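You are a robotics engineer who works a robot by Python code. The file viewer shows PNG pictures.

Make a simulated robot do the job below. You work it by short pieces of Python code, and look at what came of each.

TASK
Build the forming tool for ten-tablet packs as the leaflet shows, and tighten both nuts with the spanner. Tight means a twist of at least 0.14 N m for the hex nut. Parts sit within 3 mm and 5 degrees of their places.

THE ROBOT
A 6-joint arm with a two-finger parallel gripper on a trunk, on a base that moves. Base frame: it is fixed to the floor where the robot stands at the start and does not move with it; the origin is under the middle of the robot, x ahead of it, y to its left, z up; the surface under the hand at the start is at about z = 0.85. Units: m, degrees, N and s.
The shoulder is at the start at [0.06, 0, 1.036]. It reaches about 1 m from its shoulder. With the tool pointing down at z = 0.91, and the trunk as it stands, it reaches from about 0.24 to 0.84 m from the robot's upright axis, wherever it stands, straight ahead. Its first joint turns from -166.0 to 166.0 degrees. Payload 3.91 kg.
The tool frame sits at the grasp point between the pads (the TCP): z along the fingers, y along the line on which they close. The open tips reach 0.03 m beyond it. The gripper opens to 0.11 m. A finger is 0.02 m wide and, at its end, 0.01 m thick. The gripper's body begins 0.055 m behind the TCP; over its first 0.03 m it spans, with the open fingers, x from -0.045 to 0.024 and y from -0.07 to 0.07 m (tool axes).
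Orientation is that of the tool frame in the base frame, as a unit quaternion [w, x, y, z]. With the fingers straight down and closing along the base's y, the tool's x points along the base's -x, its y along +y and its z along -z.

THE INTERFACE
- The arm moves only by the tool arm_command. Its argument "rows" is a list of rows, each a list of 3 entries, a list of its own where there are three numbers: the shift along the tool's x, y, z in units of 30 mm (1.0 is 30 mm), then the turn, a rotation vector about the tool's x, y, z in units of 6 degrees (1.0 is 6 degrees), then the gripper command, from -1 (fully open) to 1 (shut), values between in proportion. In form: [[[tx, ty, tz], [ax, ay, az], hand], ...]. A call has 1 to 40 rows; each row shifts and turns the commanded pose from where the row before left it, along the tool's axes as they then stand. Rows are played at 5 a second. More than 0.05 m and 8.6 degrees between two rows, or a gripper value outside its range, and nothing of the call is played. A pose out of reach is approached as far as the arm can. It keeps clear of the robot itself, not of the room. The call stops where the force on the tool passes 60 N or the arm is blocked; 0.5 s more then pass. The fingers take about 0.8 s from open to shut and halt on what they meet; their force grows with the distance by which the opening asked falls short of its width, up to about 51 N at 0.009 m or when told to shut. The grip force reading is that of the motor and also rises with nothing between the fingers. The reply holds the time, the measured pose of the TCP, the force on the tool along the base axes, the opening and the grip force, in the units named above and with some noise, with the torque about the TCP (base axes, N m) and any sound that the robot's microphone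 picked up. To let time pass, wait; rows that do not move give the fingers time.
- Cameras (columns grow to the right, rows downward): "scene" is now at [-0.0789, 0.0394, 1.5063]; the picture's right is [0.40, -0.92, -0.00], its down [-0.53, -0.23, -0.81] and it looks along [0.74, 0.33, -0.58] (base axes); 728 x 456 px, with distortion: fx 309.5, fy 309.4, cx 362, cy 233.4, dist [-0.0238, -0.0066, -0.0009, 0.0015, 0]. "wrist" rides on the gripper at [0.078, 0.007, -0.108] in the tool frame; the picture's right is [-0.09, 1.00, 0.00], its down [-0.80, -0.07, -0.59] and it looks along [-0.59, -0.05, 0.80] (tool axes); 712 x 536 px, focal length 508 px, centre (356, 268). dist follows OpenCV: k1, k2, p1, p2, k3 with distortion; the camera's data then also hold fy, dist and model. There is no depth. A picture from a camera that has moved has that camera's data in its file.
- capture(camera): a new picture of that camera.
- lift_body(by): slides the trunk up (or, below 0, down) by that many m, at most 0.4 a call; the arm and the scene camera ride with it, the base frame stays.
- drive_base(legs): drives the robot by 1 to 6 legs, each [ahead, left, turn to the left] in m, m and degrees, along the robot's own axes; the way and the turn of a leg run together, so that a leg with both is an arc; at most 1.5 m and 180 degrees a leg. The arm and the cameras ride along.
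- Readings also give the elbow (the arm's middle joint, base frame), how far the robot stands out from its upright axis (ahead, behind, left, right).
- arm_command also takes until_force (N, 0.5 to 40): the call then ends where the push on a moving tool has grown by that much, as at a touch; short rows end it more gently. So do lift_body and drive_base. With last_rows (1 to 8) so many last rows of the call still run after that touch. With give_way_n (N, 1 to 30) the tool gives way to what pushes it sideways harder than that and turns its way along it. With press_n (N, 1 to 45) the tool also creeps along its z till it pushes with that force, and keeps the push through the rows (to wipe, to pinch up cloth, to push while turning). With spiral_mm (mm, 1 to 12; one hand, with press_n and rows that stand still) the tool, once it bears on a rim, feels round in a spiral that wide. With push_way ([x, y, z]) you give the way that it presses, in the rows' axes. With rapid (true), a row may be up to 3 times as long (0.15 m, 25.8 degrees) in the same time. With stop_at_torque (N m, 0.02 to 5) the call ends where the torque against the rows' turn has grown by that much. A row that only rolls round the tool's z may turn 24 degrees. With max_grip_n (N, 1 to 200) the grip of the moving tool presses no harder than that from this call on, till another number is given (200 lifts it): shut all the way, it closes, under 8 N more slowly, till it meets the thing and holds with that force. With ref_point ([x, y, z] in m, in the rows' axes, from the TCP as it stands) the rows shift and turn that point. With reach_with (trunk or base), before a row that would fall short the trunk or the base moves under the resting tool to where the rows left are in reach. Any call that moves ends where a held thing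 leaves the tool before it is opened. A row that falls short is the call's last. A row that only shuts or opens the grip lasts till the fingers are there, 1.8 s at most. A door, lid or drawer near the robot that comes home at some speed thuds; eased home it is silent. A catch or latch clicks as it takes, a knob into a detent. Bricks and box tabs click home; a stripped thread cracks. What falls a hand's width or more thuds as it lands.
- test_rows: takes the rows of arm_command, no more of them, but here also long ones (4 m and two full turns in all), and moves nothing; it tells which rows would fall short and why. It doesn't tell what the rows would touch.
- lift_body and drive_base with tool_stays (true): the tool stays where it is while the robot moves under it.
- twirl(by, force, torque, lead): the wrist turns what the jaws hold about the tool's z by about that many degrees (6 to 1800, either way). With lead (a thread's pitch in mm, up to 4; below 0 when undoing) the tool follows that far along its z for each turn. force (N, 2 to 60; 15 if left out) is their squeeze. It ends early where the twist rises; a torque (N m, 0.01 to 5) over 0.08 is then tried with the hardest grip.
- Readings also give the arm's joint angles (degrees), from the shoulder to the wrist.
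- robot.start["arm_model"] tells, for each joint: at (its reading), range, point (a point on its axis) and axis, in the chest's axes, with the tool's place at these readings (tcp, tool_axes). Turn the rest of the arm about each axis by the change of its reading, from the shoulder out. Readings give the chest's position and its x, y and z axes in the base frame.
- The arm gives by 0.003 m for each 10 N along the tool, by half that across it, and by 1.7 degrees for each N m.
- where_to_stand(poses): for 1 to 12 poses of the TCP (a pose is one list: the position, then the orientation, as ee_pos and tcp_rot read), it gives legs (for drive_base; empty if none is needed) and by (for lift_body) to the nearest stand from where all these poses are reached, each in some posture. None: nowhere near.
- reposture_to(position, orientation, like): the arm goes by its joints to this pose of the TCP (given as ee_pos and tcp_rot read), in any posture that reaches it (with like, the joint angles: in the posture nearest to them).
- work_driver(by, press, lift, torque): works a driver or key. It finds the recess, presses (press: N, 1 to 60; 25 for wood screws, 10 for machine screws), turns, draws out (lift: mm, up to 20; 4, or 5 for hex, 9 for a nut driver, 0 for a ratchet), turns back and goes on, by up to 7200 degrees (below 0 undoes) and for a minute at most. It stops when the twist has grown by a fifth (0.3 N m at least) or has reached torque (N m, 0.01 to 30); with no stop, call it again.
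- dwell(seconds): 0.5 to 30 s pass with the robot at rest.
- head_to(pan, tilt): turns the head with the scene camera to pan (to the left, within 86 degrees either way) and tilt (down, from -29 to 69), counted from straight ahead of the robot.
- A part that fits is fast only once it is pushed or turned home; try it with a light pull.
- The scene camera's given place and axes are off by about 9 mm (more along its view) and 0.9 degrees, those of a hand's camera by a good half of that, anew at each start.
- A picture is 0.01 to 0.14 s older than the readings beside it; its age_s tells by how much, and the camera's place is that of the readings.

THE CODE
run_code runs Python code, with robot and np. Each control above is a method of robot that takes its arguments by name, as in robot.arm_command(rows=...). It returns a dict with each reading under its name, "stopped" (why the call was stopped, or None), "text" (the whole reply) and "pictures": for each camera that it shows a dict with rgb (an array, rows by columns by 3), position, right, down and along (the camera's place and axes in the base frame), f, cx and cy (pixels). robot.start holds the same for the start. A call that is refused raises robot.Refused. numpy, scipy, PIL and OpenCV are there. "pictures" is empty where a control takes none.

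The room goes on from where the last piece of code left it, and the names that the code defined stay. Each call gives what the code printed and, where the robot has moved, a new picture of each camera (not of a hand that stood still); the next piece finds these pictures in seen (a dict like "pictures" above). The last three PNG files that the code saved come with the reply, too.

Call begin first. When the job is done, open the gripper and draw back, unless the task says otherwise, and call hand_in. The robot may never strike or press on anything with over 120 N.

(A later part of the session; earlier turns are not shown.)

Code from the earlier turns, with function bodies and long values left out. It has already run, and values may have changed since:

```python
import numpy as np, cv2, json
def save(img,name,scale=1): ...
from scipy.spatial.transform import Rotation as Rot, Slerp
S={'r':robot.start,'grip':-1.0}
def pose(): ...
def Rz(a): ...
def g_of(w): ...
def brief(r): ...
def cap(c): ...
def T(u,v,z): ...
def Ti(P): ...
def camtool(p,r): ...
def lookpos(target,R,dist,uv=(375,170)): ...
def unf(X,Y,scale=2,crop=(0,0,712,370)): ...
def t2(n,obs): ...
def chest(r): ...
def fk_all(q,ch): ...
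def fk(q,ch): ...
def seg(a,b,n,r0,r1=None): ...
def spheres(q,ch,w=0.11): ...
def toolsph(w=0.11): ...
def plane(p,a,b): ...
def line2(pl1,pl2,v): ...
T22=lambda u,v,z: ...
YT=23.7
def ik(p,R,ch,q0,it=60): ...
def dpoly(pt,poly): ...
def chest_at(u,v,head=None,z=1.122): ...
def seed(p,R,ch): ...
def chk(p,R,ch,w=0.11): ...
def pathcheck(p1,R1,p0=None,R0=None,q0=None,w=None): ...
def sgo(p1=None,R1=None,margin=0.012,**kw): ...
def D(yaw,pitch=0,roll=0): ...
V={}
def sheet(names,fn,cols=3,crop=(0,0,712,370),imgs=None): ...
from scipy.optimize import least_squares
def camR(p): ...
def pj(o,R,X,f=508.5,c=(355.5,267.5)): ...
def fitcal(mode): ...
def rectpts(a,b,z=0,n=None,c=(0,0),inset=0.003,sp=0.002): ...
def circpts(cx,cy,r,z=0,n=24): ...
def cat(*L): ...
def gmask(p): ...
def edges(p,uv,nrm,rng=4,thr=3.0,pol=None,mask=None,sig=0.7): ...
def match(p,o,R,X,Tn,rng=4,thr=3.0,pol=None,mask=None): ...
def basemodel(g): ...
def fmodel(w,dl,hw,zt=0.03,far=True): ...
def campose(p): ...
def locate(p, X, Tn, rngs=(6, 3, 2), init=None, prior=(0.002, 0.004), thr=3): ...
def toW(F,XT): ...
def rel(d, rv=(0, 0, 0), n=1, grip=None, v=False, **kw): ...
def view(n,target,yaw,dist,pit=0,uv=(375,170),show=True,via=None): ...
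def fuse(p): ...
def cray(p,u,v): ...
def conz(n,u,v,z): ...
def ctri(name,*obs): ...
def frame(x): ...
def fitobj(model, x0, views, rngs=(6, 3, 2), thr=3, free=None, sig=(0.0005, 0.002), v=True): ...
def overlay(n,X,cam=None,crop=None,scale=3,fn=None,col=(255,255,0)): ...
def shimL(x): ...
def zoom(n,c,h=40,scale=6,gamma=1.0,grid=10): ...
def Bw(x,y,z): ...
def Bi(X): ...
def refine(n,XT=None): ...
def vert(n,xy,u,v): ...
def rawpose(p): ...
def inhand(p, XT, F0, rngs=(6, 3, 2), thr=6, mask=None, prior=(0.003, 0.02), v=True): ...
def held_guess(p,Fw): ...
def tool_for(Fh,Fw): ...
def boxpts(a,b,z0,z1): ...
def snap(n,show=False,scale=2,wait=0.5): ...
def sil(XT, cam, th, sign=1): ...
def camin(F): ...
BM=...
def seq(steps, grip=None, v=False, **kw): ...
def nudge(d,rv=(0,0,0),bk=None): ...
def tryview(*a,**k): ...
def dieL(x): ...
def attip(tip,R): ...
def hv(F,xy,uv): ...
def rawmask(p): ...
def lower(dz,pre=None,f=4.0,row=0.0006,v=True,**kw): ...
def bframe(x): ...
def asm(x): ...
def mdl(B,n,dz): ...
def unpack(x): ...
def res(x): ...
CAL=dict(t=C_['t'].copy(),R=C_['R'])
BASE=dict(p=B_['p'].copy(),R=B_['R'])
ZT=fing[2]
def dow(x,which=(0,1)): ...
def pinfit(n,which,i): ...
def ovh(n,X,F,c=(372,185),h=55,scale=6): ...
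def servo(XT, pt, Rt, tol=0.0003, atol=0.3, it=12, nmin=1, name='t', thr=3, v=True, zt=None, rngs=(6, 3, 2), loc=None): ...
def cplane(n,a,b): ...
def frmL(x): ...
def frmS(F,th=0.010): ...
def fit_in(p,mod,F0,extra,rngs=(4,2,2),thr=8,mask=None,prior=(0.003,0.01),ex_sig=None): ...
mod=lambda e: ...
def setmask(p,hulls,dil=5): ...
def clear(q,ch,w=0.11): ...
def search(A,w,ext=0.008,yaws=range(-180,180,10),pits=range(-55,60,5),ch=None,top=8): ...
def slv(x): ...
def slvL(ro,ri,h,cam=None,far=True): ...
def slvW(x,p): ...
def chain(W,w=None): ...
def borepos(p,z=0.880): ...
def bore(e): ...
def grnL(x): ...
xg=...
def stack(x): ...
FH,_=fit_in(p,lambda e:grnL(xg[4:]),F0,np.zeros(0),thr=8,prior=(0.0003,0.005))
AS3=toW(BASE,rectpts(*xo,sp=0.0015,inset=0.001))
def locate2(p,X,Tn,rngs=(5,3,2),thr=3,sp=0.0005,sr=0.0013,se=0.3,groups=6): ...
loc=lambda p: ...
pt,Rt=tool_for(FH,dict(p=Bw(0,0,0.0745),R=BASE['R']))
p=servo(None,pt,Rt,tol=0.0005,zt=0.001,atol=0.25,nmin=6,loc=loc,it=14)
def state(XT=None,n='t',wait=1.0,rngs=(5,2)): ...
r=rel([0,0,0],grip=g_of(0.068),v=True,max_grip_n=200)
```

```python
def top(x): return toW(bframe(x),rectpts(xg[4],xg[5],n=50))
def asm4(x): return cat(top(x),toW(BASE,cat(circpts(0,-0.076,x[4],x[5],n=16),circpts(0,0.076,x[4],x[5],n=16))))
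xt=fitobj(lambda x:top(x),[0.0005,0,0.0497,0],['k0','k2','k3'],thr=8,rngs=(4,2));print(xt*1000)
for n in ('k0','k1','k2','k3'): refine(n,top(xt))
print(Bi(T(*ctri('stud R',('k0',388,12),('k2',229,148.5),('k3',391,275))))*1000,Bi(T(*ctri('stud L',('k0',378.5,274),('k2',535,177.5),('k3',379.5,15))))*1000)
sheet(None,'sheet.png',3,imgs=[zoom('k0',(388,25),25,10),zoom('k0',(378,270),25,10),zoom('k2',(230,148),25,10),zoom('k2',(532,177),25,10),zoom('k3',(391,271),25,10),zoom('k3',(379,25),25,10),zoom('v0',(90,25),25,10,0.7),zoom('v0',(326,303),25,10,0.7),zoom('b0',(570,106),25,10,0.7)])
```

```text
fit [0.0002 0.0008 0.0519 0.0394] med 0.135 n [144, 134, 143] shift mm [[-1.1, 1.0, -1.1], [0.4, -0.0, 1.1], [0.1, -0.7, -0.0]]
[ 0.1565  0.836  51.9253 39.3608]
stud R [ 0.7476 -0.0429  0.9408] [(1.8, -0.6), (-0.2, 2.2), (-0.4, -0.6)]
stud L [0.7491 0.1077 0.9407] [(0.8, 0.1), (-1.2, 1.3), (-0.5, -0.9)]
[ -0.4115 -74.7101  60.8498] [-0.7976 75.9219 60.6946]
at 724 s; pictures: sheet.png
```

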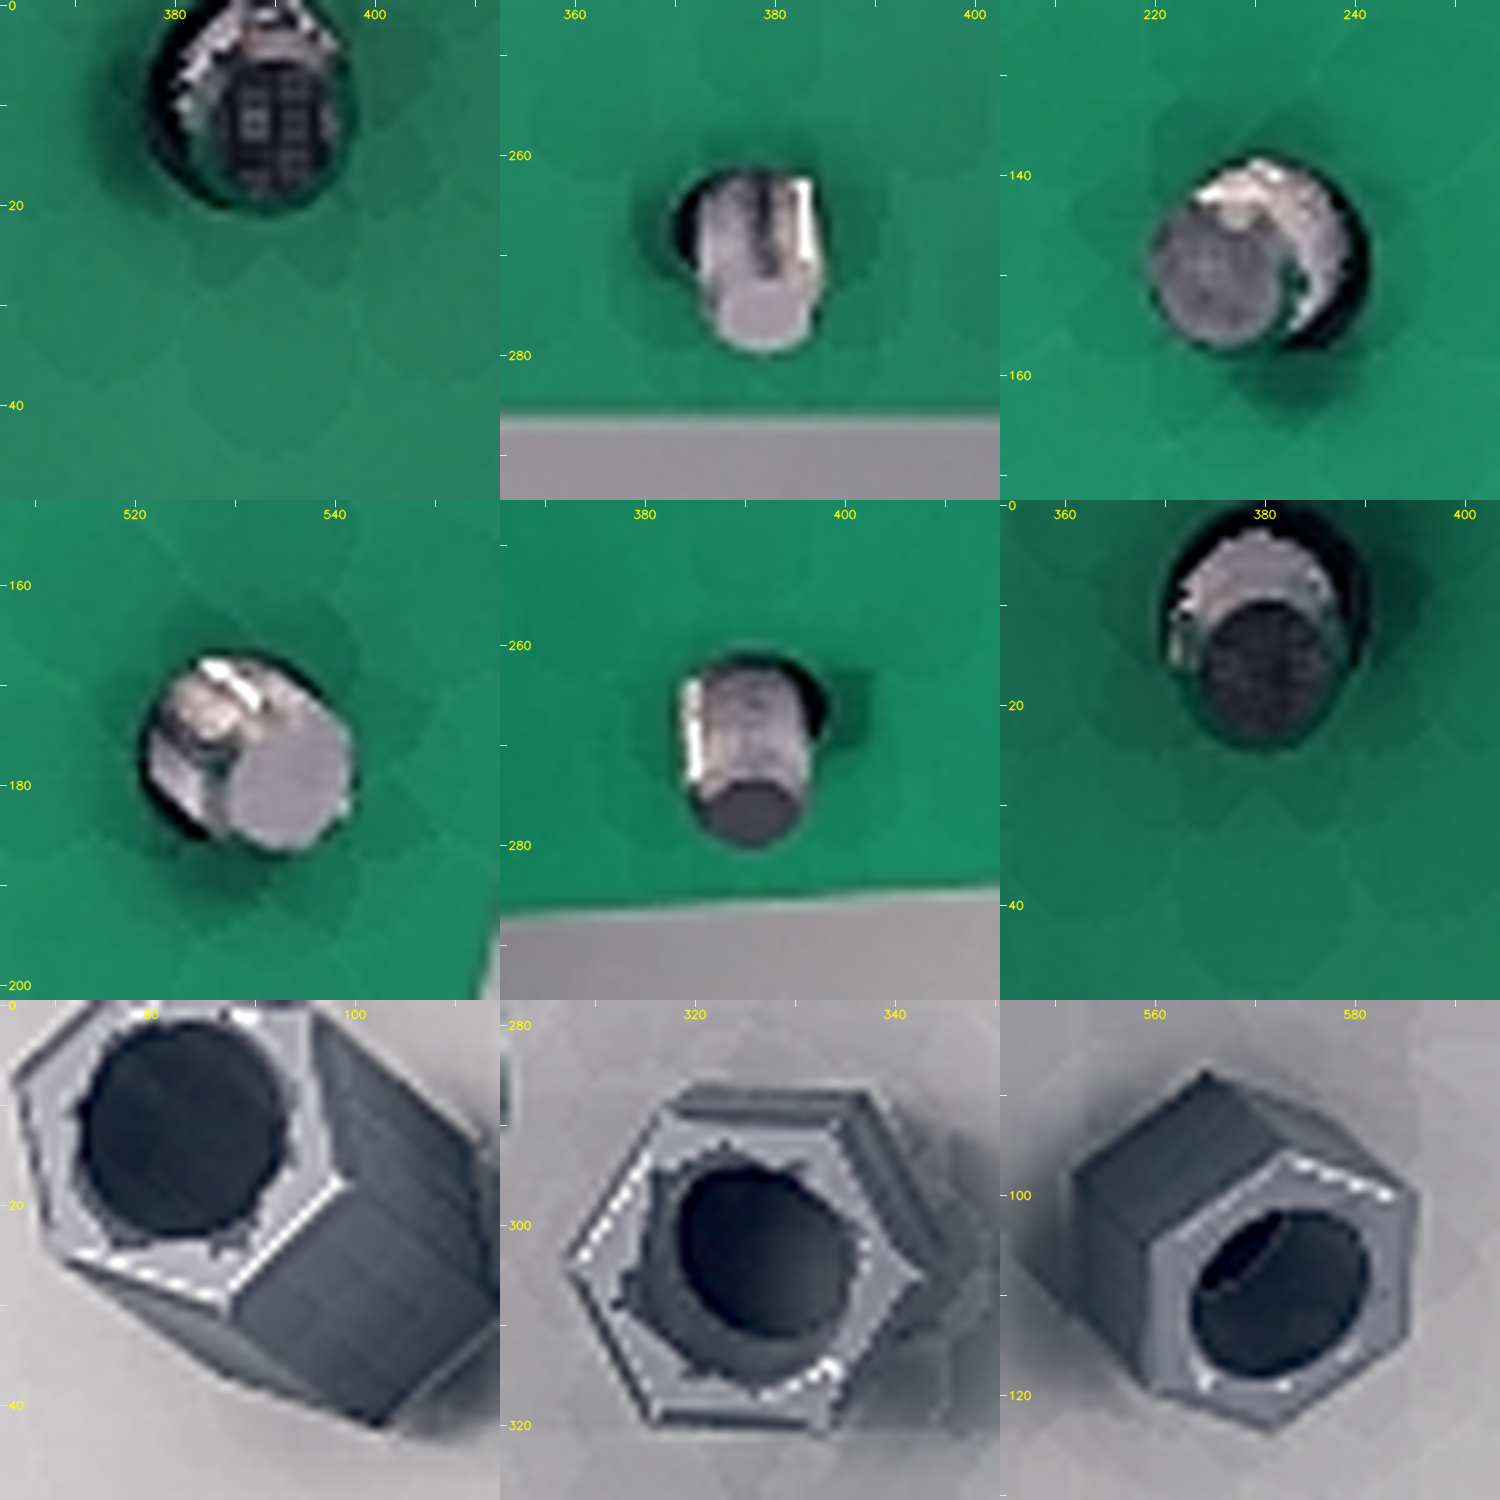

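```python
for n in ('k0','k1','k2','k3'): V[n]['tp'],V[n]['tR']=rawpose(V[n])
xt=fitobj(lambda x:toW(bframe(x),rectpts(x[4],x[5],n=50)),[0.0005,0,0.0498,0,0.028,0.092],['k0','k2','k3'],thr=8,rngs=(4,2),free=[0,1,3,4,5]);print(xt*1000)
V['v0']['tp'],V['v0']['tR']=rawpose(V['v0'])
def hexfit(n,pts,z=0.862):
    Q=np.array([conz(n,u,v,z)[:2] for u,v in pts]);c0=Q.mean(0)
    def res(x):
        a=np.degrees(np.arctan2(*(Q-x[:2]).T[::-1]));k=np.round((a-x[2])/60);b=np.radians(x[2]+60*k)
        return (Q-x[:2]-x[3]*np.c_[np.cos(b),np.sin(b)]).ravel()*1000
    best=min((least_squares(res,[*c0,a0,0.0075],x_scale=[1e-3,1e-3,1,1e-3]) for a0 in (0,20,40)),key=lambda s:s.cost);x=best.x
    print('centre',x[:2],'corner at',round(x[2]%60,1),'R',round(x[3]*1000,2),'res',round(np.abs(best.fun).max(),2));return x
h2=hexfit('v0',[(307.5,304),(316.5,288.5),(334.5,289),(343,305),(333.5,320.5),(315.5,319.5)])
hexfit('b0',[(559.5,105),(573,95.5),(586.5,99.5),(585.5,114),(571.5,124),(559,119.5)])
Q=[conz('v0',u,v,0.862)[:2] for u,v in [(99,17.5),(87,30.5),(70.5,25.5),(66,8)]]
print([round(np.degrees(np.arctan2(*(Q[i+1]-Q[i])[::-1]))%60,1) for i in range(3)],conz('v0',83,12.5,0.862))
# the tool's y (yaw+90) must point along a flat's normal (corner+30), so yaw = corner (mod 60)
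y2=[(h2[2]%60)+60*k for k in range(-3,3)];print(y2)
o=search(T(h2[0],h2[1],0.856),0.024,ext=0.0,yaws=y2,pits=range(-30,32,4),top=8)
```

```text
fit [-0.0001  0.0004  0.0498  0.0365  0.0281  0.0907] med 0.126 n [144, 150, 145] shift mm [[0.0, -1.5, -0.4], [0.6, 0.1, -4.0], [-0.8, 0.6, 0.7]]
[-0.0551  0.4055 49.8    36.4544 28.0748 90.7326]
centre [0.6296 0.2427] corner at 36.8 R 7.31 res 0.17
centre [0.6285 0.2407] corner at 36.5 R 7.4 res 0.21
[np.float64(23.1), np.float64(21.2), np.float64(22.1)] [0.4794 0.274  0.862 ]
[np.float64(-143.22931552134335), np.float64(-83.22931552134335), np.float64(-23.229315521343345), np.float64(36.770684478656655), np.float64(96.77068447865665), np.float64(156.77068447865665)]
   0.03 156.77068447865665 -22 [-31.0, 59.0, 0.0, 76.0, 21.0, 60.0, -138.0] 0.03 3 0.035 4 0.08
   0.03 -23.229315521343345 22 [-31.0, 59.0, 0.0, 76.0, 21.0, 60.0, 42.0] 0.03 3 0.035 4 0.072
   0.029 156.77068447865665 -18 [-32.0, 58.0, 0.0, 78.0, 18.0, 56.0, -136.0] 0.033 3 0.029 4 0.083
   0.029 -23.229315521343345 18 [-32.0, 58.0, 0.0, 78.0, 18.0, 56.0, 44.0] 0.033 3 0.029 4 0.076
   0.028 156.77068447865665 -26 [-29.0, 60.0, 0.0, 73.0, 23.0, 65.0, -140.0] 0.028 3 0.04 4 0.074
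   0.028 -23.229315521343345 26 [-29.0, 60.0, 0.0, 73.0, 23.0, 65.0, 40.0] 0.028 3 0.04 4 0.067
   0.024 156.77068447865665 -14 [-34.0, 57.0, 0.0, 80.0, 15.0, 52.0, -133.0] 0.037 3 0.024 4 0.085
   0.024 -23.229315521343345 14 [-34.0, 57.0, 0.0, 80.0, 15.0, 52.0, 47.0] 0.037 3 0.024 4 0.08
at 724 s; pictures: none, as the robot has not moved
```

```python
def hexpts(R,z=0,n=6,rot=0):
    P_=[];Tn=[]
    for k in range(6):
        a,b=np.radians([rot+60*k,rot+60*k+60]);A_=R*np.array([np.cos(a),np.sin(a)]);B_=R*np.array([np.cos(b),np.sin(b)])
        for t in np.linspace(0.2,0.8,n): P_.append([*(A_+(B_-A_)*t),z]);Tn.append([*((B_-A_)/R),0])
    return np.array(P_),np.array(Tn)
def nutL(cam,h=0.012,rb=0.0044):
    return cat(sil(hexpts(0.0075,-0.0003),cam,h-0.0006),circpts(0,0,rb,0,n=20))
def nutfind(n,x0,z=0.862,show=True):
    p=V[n];o,R=campose(p);x=np.array(x0,float)
    def F(x): return dict(p=T(x[0],x[1],z),R=Rz(YT+x[2]))
    # coarse: darkest blob near the guess
    c=pj(o,R,T(x[0],x[1],z-0.005))[0];g_=cv2.GaussianBlur(p['rgb'].mean(2),(0,0),1);vv,uu=np.mgrid[:536,:712]
    for rng in (5,3,2):
        XT=nutL(F(x)['R'].T@(o-F(x)['p']));e,nr,ok=match(p,o,R,*toW(F(x),XT),rng,5)
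        s=least_squares(lambda x:((pj(o,R,toW(F(x),XT)[0])-e)*nr).sum(1)[ok],x,loss='soft_l1',f_scale=0.4,x_scale=[1e-3,1e-3,5]);x=s.x
    print('nut',np.round(x,4),'med',round(np.median(abs(s.fun)),2),ok.sum())
    if show: overlay(n,toW(F(x),XT)[0],fn='o.png',scale=8)
    return x
r=rel([0,0,0],grip=g_of(0.028))
xn=np.array([0.6288,0.2415,36.7])
Rg=D(xn[2]-60,18);A=T(xn[0],xn[1],0.8555)
WS=[(T(0.79,0.09,1.06),D(-23,5)),(attip(T(0.72,0.21,0.97),Rg),Rg),(attip(T(0.66,0.235,0.92),Rg),Rg),(attip(A-Rg[:,2]*0.025,Rg),Rg),(attip(A,Rg),Rg)]
if chain(WS):
    for p1,R1 in WS[:4]: r=sgo(p1,R1,step=0.02,v=False)
    snap('v1');xn=nutfind('v1',xn)
```

```text
[0.79 0.09 1.06] (0.07, 5) (0.152, 5) 0.182 0.0 [-16.  48.   0.  63.   3.  73.  39.]
[0.729 0.206 0.999] (0.068, 5) (0.062, 4) 0.187 0.0 [-25.  53.   0.  63.  14.  76.  44.]
[0.669 0.231 0.949] (0.053, 5) (0.037, 4) 0.227 0.0 [-30.  53.   0.  74.  16.  65.  46.]
[0.644 0.235 0.908] (0.043, 3) (0.034, 4) 0.283 0.0 [-31.  55.   0.  78.  17.  59.  45.]
[0.637 0.238 0.884] (0.032, 3) (0.03, 4) 0.306 0.0 [-32.  58.   0.  78.  18.  56.  44.]
nut [ 0.6282  0.2418 34.8271] med 0.33 40
at 733 s; pictures: scene, wrist, o.png
```

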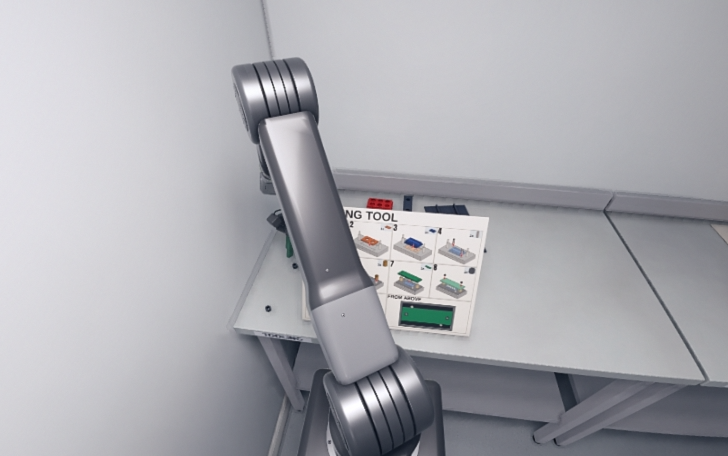

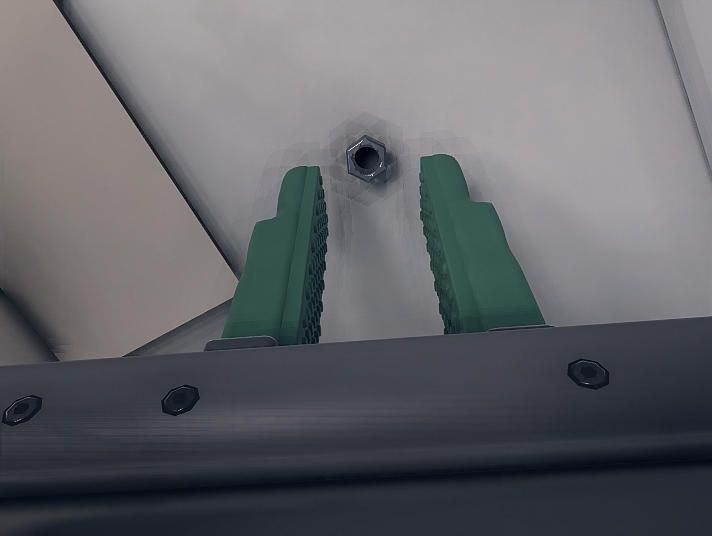

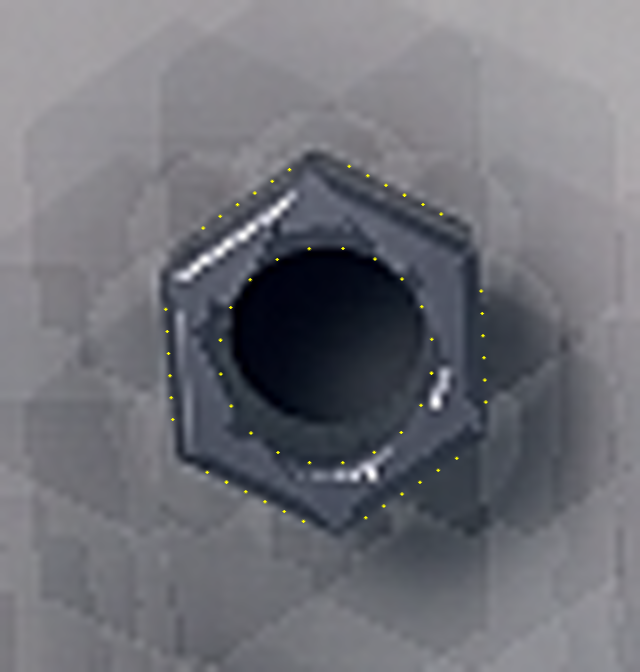

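```python
A=T(xn[0],xn[1],0.8555)
rel(attip(A,Rg)-V['v1']['tp'],n=6,v=True)
for i in range(3):
    p=snap('t');xn=nutfind('t',xn,show=False);d=attip(T(xn[0],xn[1],0.8555),p['tR'])-p['tp'];print(p['tR'].T@d*1000)
    if abs(p['tR'][:,1]@d)<0.0006 and np.linalg.norm(d)<0.0012: break
    rel(d*0.8)
pre=p;FH=held_guess(pre,dict(p=T(xn[0],xn[1],0.862),R=Rz(YT-23.3)));FH['p'][1]=0
r=rel([0,0,0],grip=1,max_grip_n=25,n=1,v=True)
p=snap('g0');brief(S['r'])
rel(T(0.008,-0.002,0.025),n=4,v=True)
p=snap('g1');save(ovh('g1',nutL(camin(FH))[0],FH,h=50,scale=7),'o.png')
```

```text
t 734.5 pos [0.4869, 0.4735, 0.8848] q [-0.159, -0.002, 0.987, 0.0] F [0.2, 0.5, -0.2] M [-0.01, 0.03, -0.02] open 0.0275 gf 0.1 stop None
nut [ 0.6292  0.2418 35.231 ] med 0.3 46
[-1.5278  1.4899  0.9114]
nut [ 0.6279  0.242  37.384 ] med 0.37 46
[ 0.5646  0.156  -0.8595]
t 737.3 pos [0.4874, 0.4736, 0.8828] q [-0.157, -0.002, 0.988, -0.001] F [0.6, 0.5, 3.3] M [0.05, 0.03, -0.03] open 0.0121 gf 24.2 stop None
t 737.8 pos [0.4875, 0.4735, 0.8827] q [-0.157, -0.002, 0.988, -0.001] F [-1.1, 0.5, 2.7] M [0.07, 0.04, -0.01] open 0.0121 gf 24.3 stop None
t 739.1 pos [0.4952, 0.4749, 0.9089] q [-0.157, -0.002, 0.988, -0.002] F [0.1, -0.8, -0.4] M [-0.03, 0.02, 0.0] open 0.0121 gf 23.5 stop None
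at 740 s; pictures: scene, wrist, o.png
```

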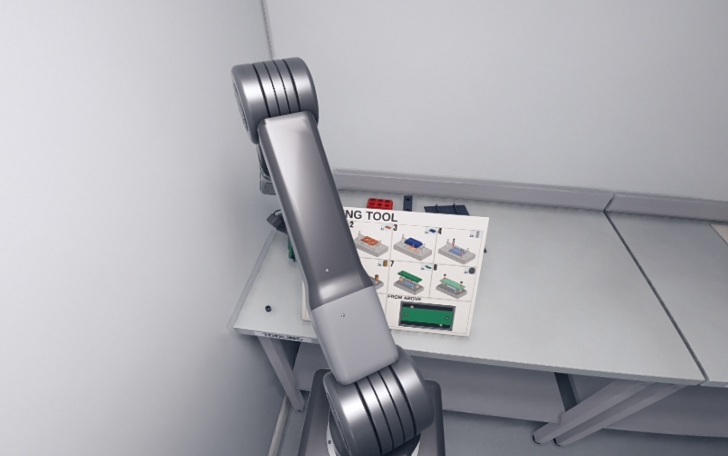

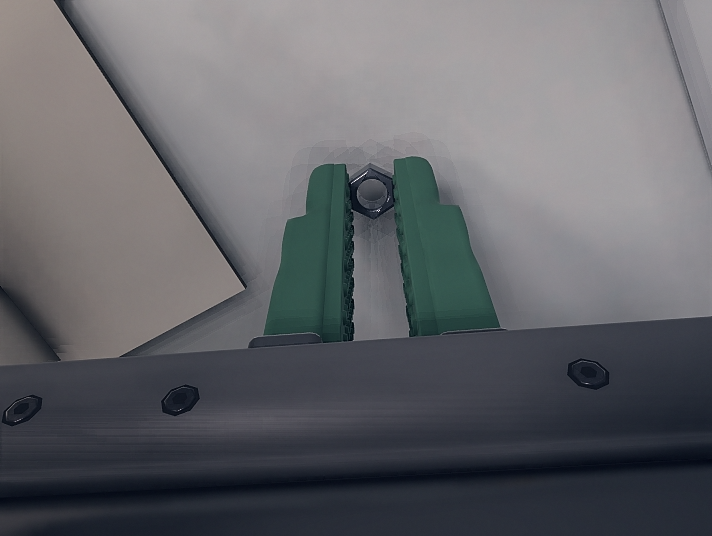

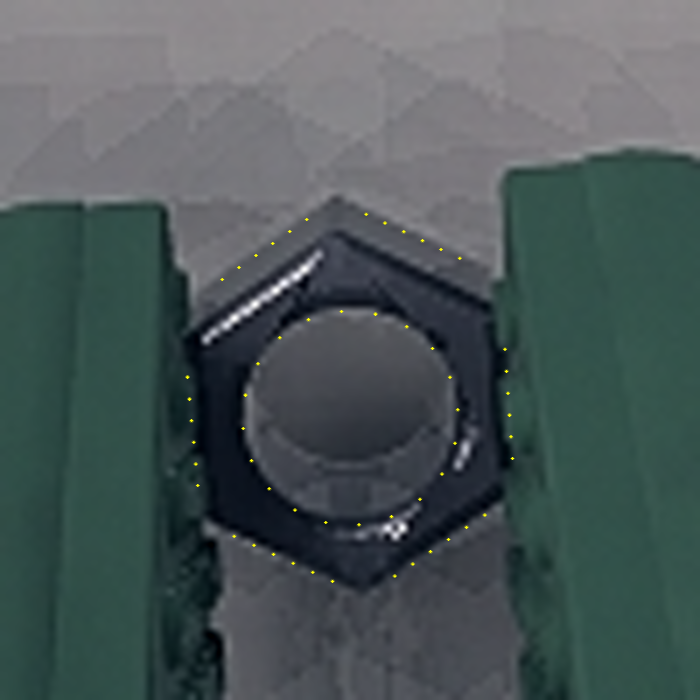

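```python
print(S['r']['text'])
print(FH, Ti(pose()[0]))
```

```text
time_s: 739.6
ee_pos: [0.4953, 0.4748, 0.9094]
tcp_rot: [-0.156, -0.001, 0.988, 0.0]
force: [-0.7, -1.0, -0.5]
mean force: [0.16, 0.1, -0.47]
moment: [-0.01, 0.01, 0.05]
opening: 0.0121
gripper_force: 24.0
joint angles: [-31.6, 55.3, 0.0, 77.5, 17.4, 58.8, 45.2]
elbow: [0.3856, 0.328, 1.3978]
trunk travel left (down, up): [-0.529, 0.011]
robot x, y, heading: [0.1489, 0.0325, 24.2]
stands out: [0.611, 0.28, 0.341, 0.28]
chest position: [0.1505, 0.0362, 1.114]
chest axes: [[0.9104, 0.4137, -0.0014], [-0.4137, 0.9104, -0.0011], [0.0008, 0.0015, 1.0]]
head pan, tilt: [4.9, 44.9]
{'p': array([0.0026, 0.    , 0.023 ]), 'R': array([[-0.9494,  0.002 ,  0.3141],
       [ 0.0022,  1.    ,  0.0002],
       [-0.3141,  0.0009, -0.9494]])} [0.6444 0.2357 0.9094]
at 740 s; pictures: none, as the robot has not moved
```

```python
from PIL import Image
a=robot.capture(camera='wrist');b=robot.capture(camera='scene')
Image.fromarray(a['pictures']['wrist']['rgb']).resize((1424,1072),Image.BICUBIC).save('w.png')
Image.fromarray(b['pictures']['scene']['rgb']).resize((1456,912),Image.BICUBIC).save('s.png')
print(WS)
```

```text
[(array([0.6872, 0.3999, 1.06  ]), array([[-0.9961, -0.0122, -0.0871],
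       [-0.0122,  0.9999, -0.0011],
       [ 0.0872,  0.    , -0.9962]])), (array([0.5841, 0.4818, 0.9986]), array([[-0.951 , -0.007 , -0.309 ],
       [-0.0066,  1.    , -0.0022],
       [ 0.309 ,  0.    , -0.9511]])), (array([0.5192, 0.4805, 0.9486]), array([[-0.951 , -0.007 , -0.309 ],
       [-0.0066,  1.    , -0.0022],
       [ 0.309 ,  0.    , -0.9511]])), (array([0.4957, 0.474 , 0.9078]), array([[-0.951 , -0.007 , -0.309 ],
       [-0.0066,  1.    , -0.0022],
       [ 0.309 ,  0.    , -0.9511]])), (array([0.488 , 0.4739, 0.8841]), array([[-0.951 , -0.007 , -0.309 ],
       [-0.0066,  1.    , -0.0022],
       [ 0.309 ,  0.    , -0.9511]]))]
at 740 s; pictures: w.png, s.png
```

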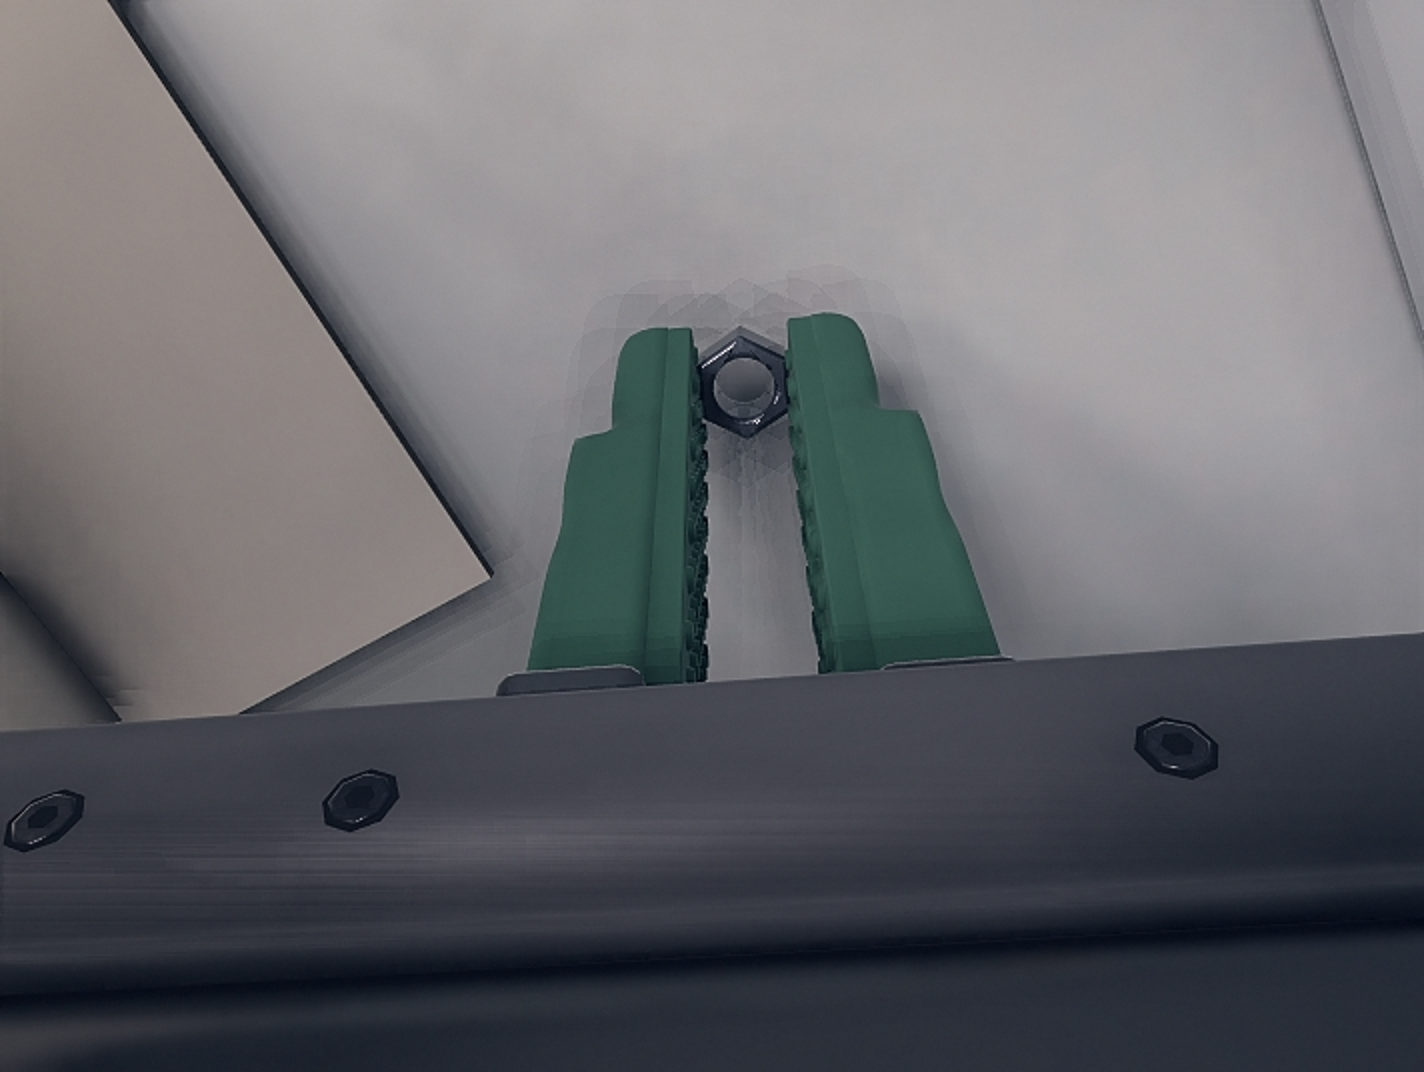

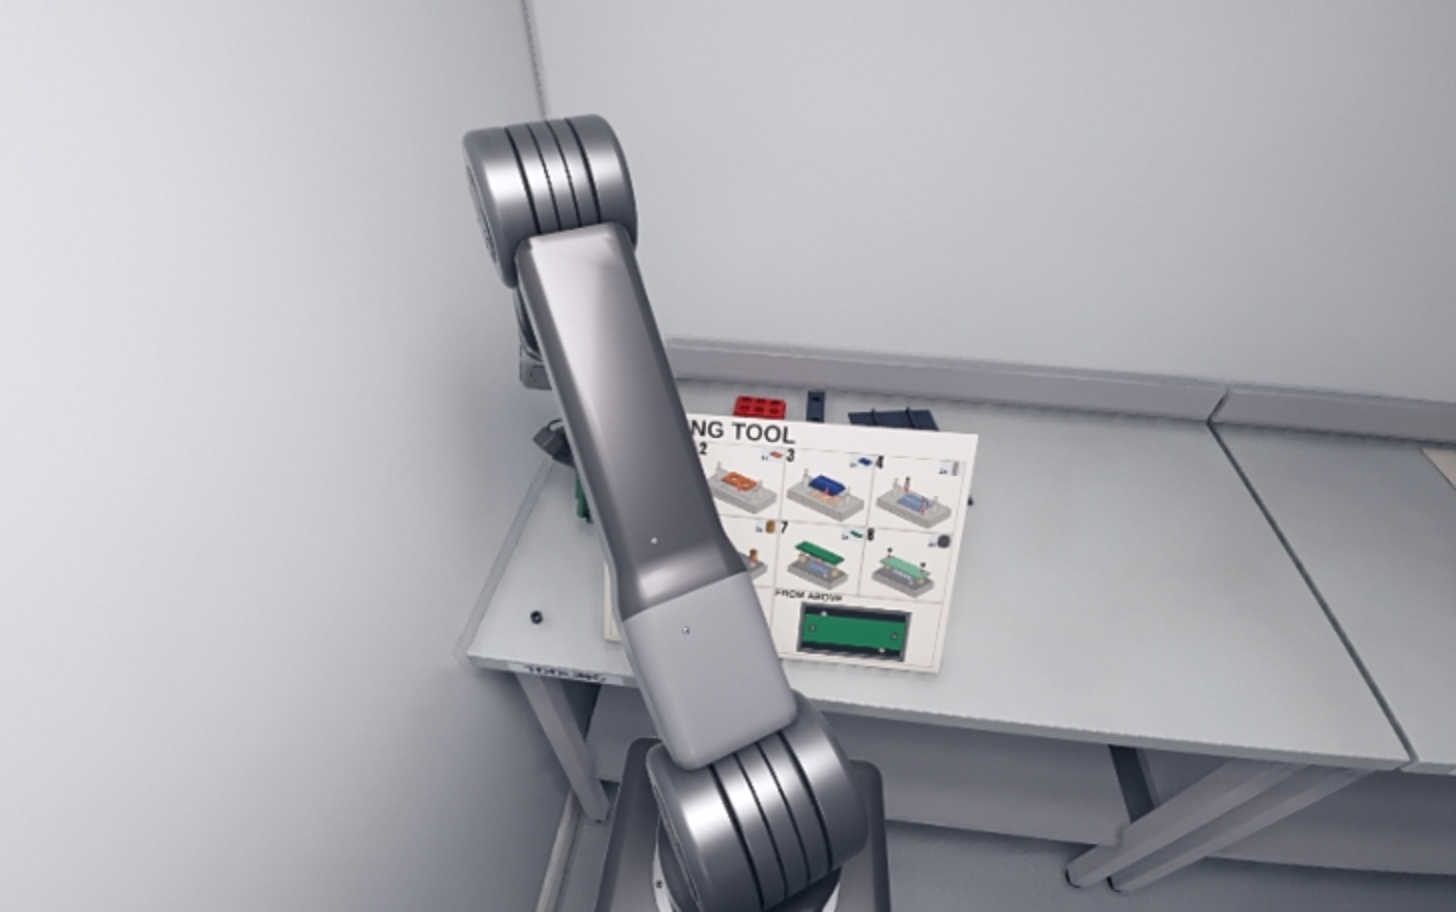

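```python
SPOT=(0.86,0.19)
pS,_=tool_for(FH,dict(p=T(*SPOT,0.862+0.04),R=Rg@FH['R']))
W=[WS[2],WS[1],(pS+[0,0,0.05],Rg),(pS,Rg)]
if chain(W):
    for p1,R1 in W: r=sgo(p1,R1,v=False,step=0.02)
    brief(r)
p=snap('a',True)
```

```text
[0.669 0.231 0.949] (0.052, 3) (0.035, 4) 0.275 0.0 [-30.  53.   0.  74.  16.  65.  46.]
[0.729 0.206 0.999] (0.053, 5) (0.042, 4) 0.215 0.0 [-25.  53.   0.  63.  14.  76.  44.]
[0.869 0.186 0.973] (0.081, 3) (0.064, 4) 0.074 0.0 [-19.  72.   0.  28.  12.  93.  42.]
[0.869 0.186 0.923] (0.058, 3) (0.081, 4) 0.075 0.0 [-19.  76.   0.  29.  12.  89.  41.]
t 745.2 pos [0.7201, 0.5183, 0.9205] q [-0.156, -0.003, 0.988, 0.0] F [0.6, 0.3, -0.5] M [0.01, 0.02, -0.02] open 0.0121 gf 24.1 stop None
at 746 s; pictures: scene, wrist, a.png
```

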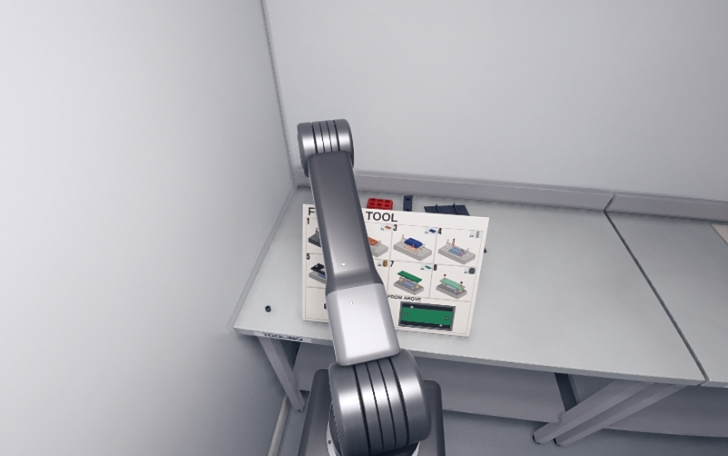

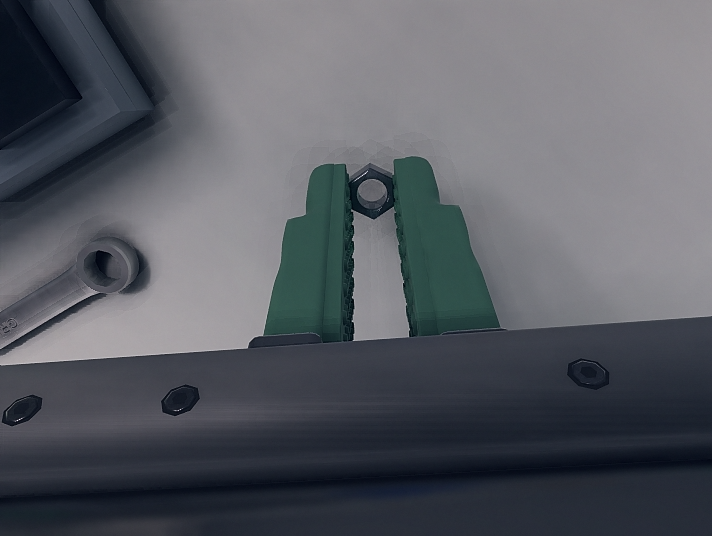

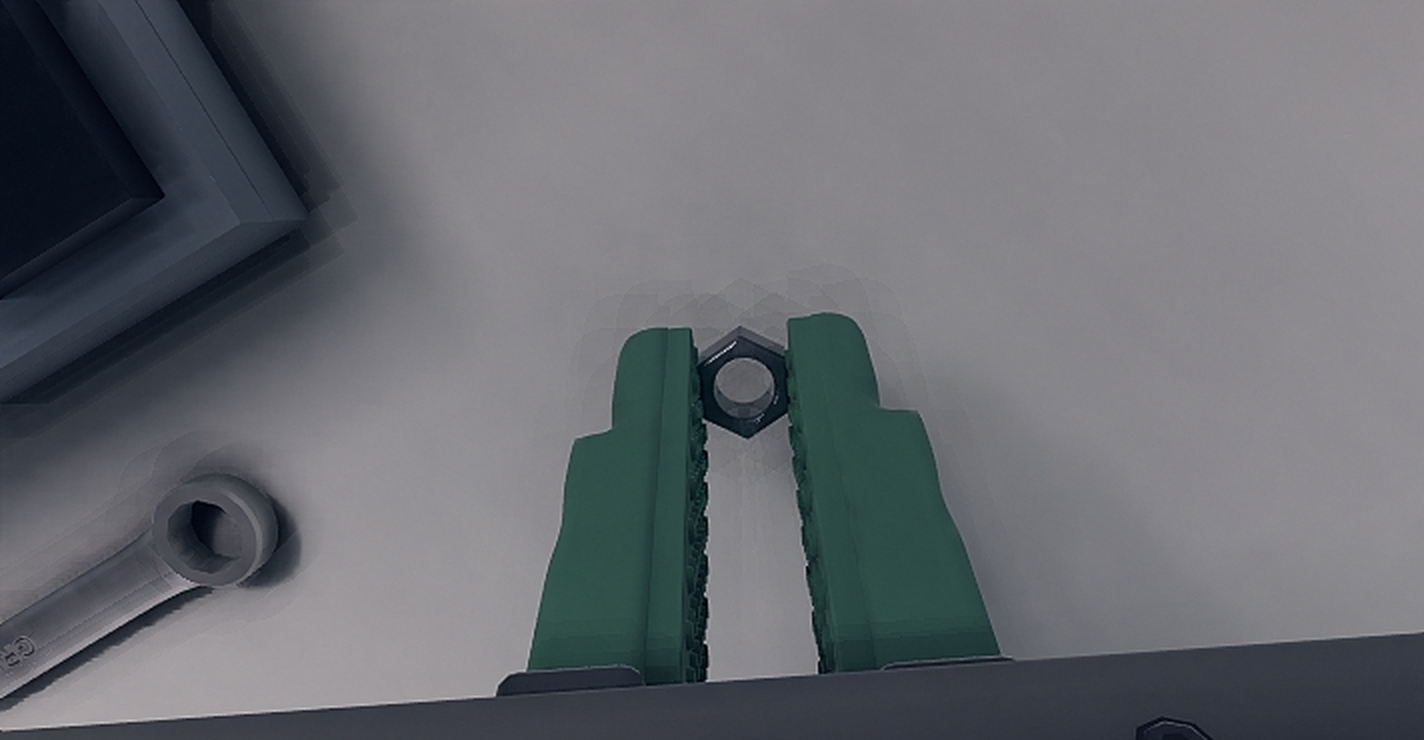

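```python
p=V['a'];print('nut top',Ti(p['tp']+p['tR']@FH['p']),'axis',np.round((p['tR']@FH['R'])[:,2],4))
rel([0,0,-0.032],n=3)
r=lower(0.011,f=2.5,row=0.0005)
p=snap('a',True,wait=1.0);print('nut top',Ti(p['tp']+p['tR']@FH['p']),S['r']['mean force'])
```

```text
nut top [0.8586 0.1884 0.899 ] axis [-0.0069 -0.0013  1.    ]
t 749.9 pos [0.7204, 0.5185, 0.8836] q [-0.156, -0.003, 0.988, 0.0] F [0.5, 0.8, 0.9] M [-0.01, 0.0, 0.06] open 0.0121 gf 23.7 stop stopped in row 14: the force on the tool changed by as much as was asked; the commanded pose now lies on the row's line, as far along as the tool got
nut top [0.8594 0.1888 0.8627] [0.34, 0.18, 0.05]
at 751 s; pictures: scene, wrist, a.png
```

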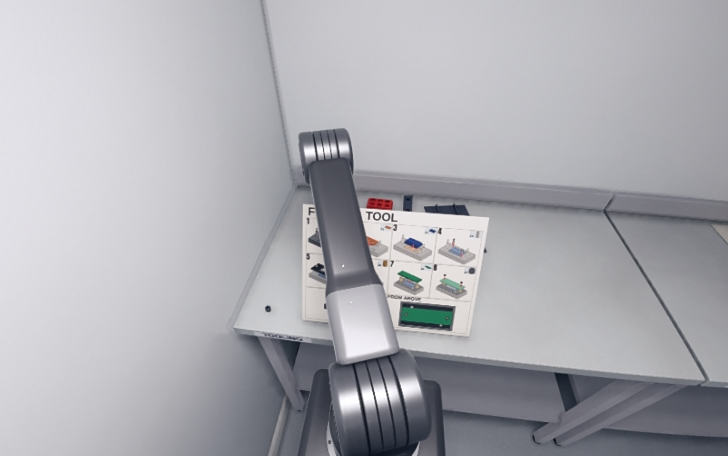

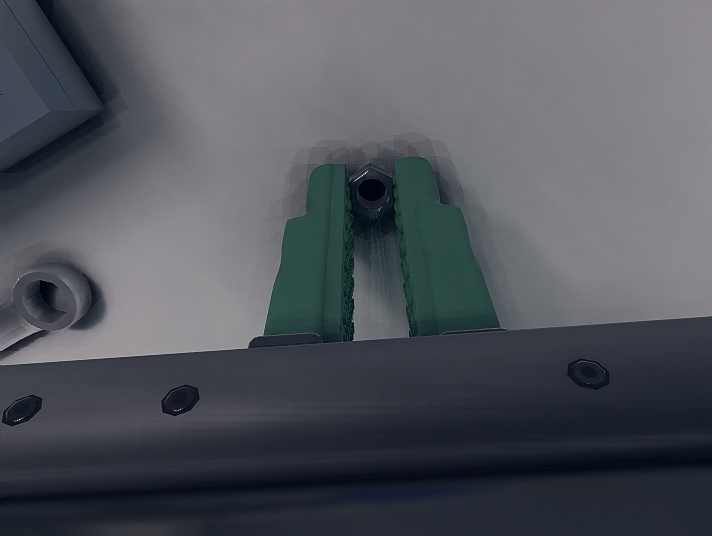

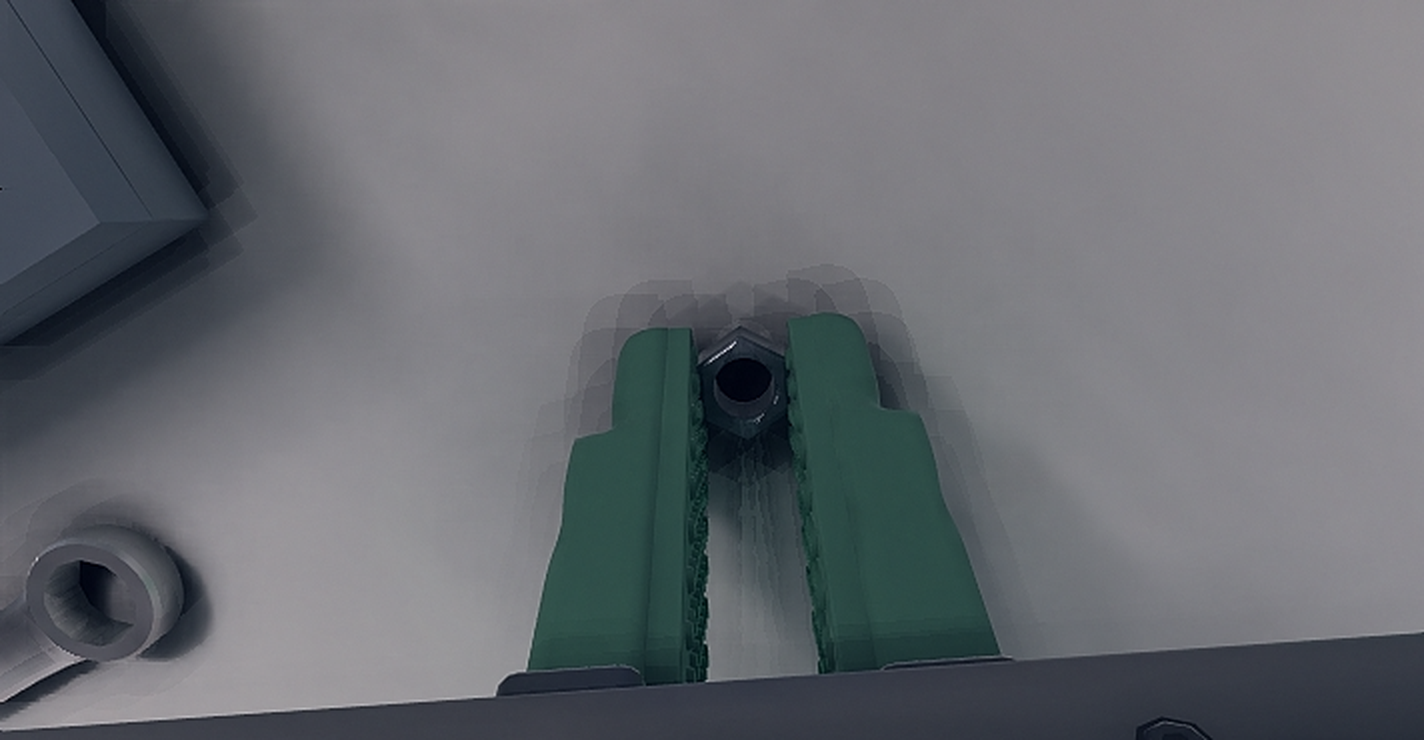

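```python
N0=Ti(V['a']['tp']+V['a']['tR']@FH['p'])
rel([0,0,0],grip=g_of(0.028),max_grip_n=200)
rel([0,0,0.012],n=2)
Rv=D(-23.3,0)
sgo(T(N0[0],N0[1],0.85+ZT+0.016),Rv,v=True)
p=snap('n',True)
xn=nutfind('n',[N0[0],N0[1],-23.3])
```

```text
t 753.5 pos [0.7109, 0.517, 0.8963] q [-0.003, -0.006, 1.0, 0.0] F [0.5, -0.2, -0.2] M [-0.01, -0.01, 0.0] open 0.0282 gf 0.1 stop None
nut [  0.8584   0.1879 -22.7411] med 0.26 54
at 754 s; pictures: scene, wrist, n.png, o.png
```

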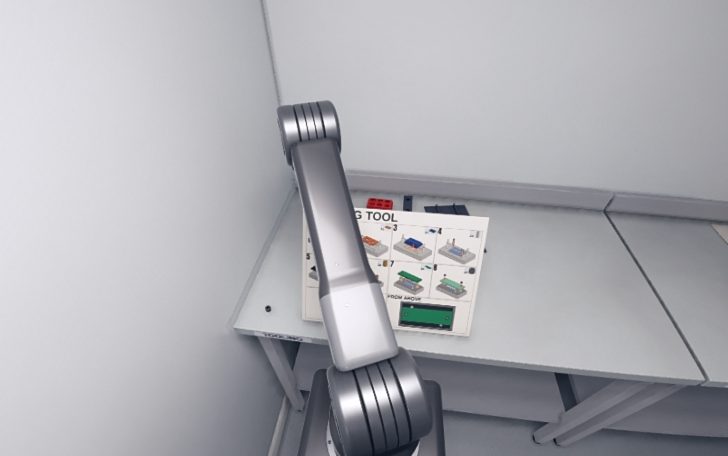

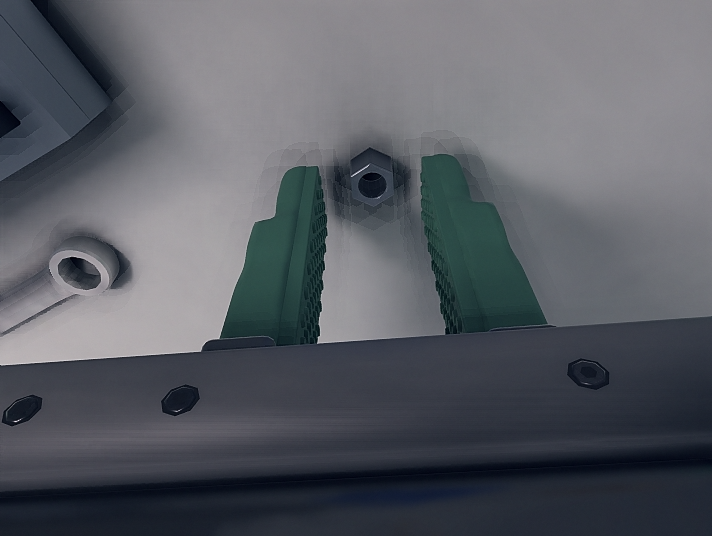

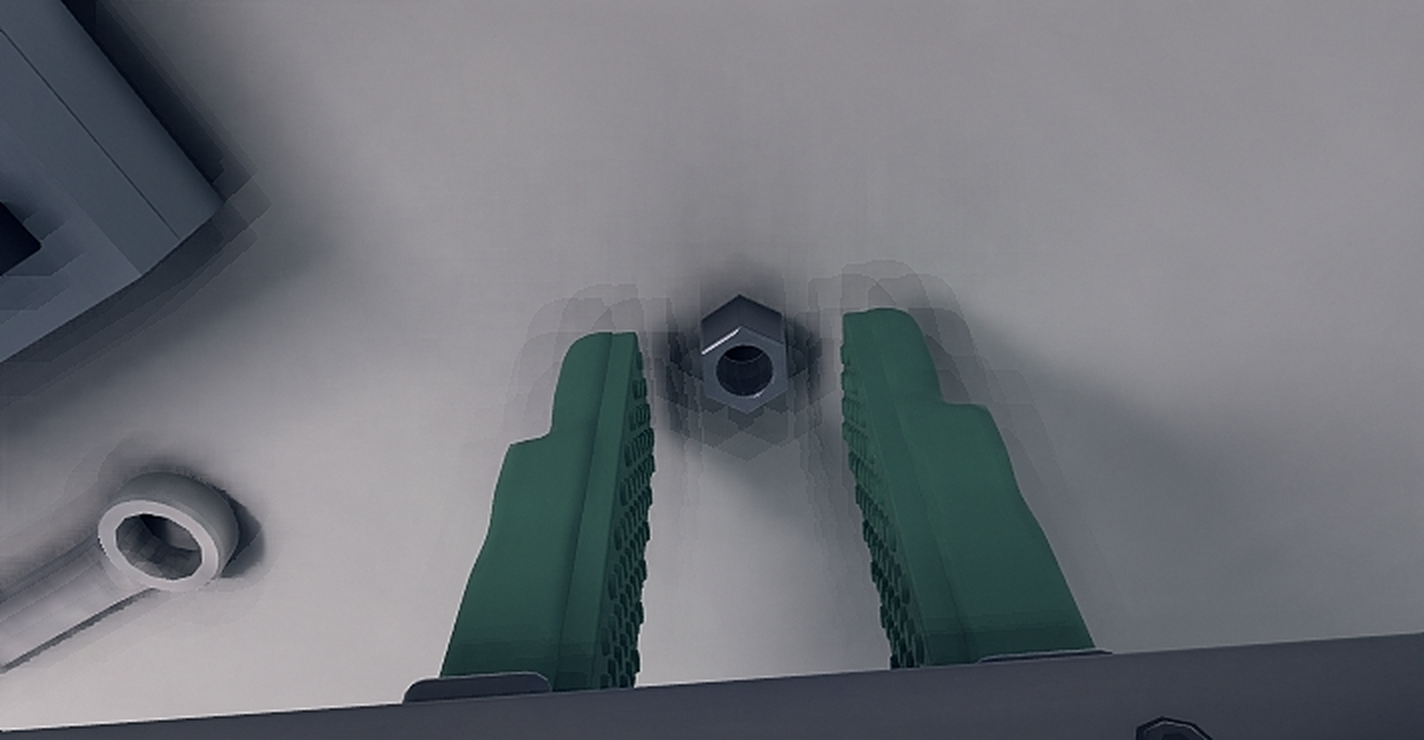

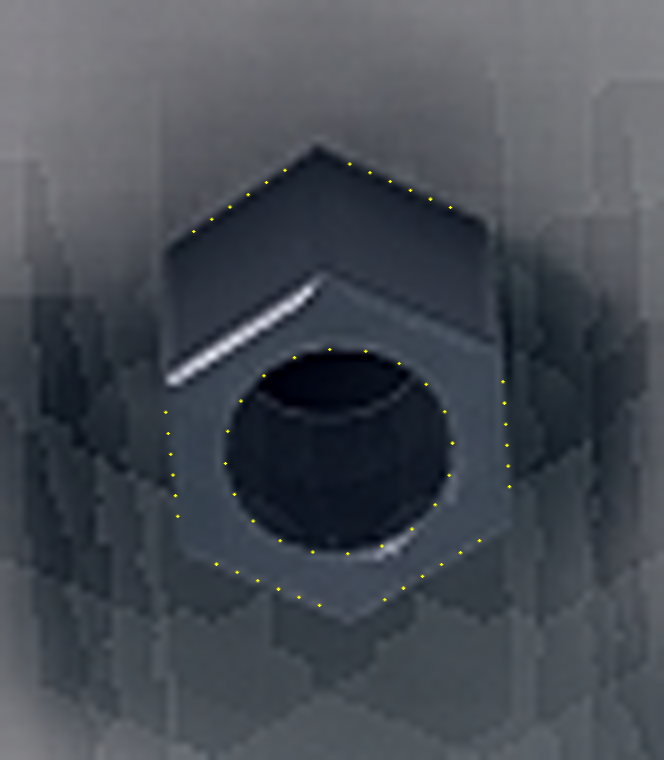

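```python
def nutgrab(xn,zb=0.85,gap=0.0025,it=6):
    xn=np.array(xn,float)
    for i in range(it):
        p=snap('n');xn=nutfind('n',xn,z=zb+0.012,show=(i==it-1))
        Rv=D(xn[2],0);d=T(xn[0],xn[1],zb+gap+ZT)-p['tp'];rv=np.degrees(Rot.from_matrix(Rv@p['tR'].T).as_rotvec())
        print('  err',np.round(p['tR'].T@d*1000,2),np.round(rv,2))
        if np.abs(d).max()<0.0005 and abs((p['tR'].T@d)[0])<0.0003 and np.abs(rv[:2]).max()<0.4 and abs(rv[2])<1.5: break
        rv=rv if (np.abs(rv[:2]).max()>=0.4 or abs(rv[2])>=1.5) else np.zeros(3)
        if np.linalg.norm(d)<0.001: seq([(d+[0,0,0.001],rv),((0,0,-0.001),(0,0,0))])
        else: rel(d,rv,n=2)
    return xn
xn=nutgrab(xn)
save(V['n']['rgb'][80:300,250:500],'n.png',4)
```

```text
nut [  0.8584   0.1879 -22.8804] med 0.27 55
  err [-0.62  0.2  14.55] [ 0.05 -0.41  0.17]
nut [  0.858    0.1887 -23.9795] med 0.3 55
  err [ 0.66  0.29 -0.98] [-0.   -0.07 -0.93]
nut [  0.8583   0.1878 -24.24  ] med 0.22 56
  err [ 0.16 -0.67  1.19] [-0.11 -0.11 -1.14]
nut [  0.8581   0.1893 -24.0796] med 0.21 56
  err [ 0.06  0.06 -1.05] [-0.06 -0.07 -0.94]
nut [  0.8579   0.1878 -23.8395] med 0.25 56
  err [ 0.55 -0.18 -0.18] [-0.09 -0.05 -0.75]
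nut [  0.8583   0.1887 -22.8794] med 0.27 56
  err [-0.52 -0.08 -0.21] [-0.09 -0.07  0.2 ]
at 761 s; pictures: scene, wrist, o.png, n.png
```

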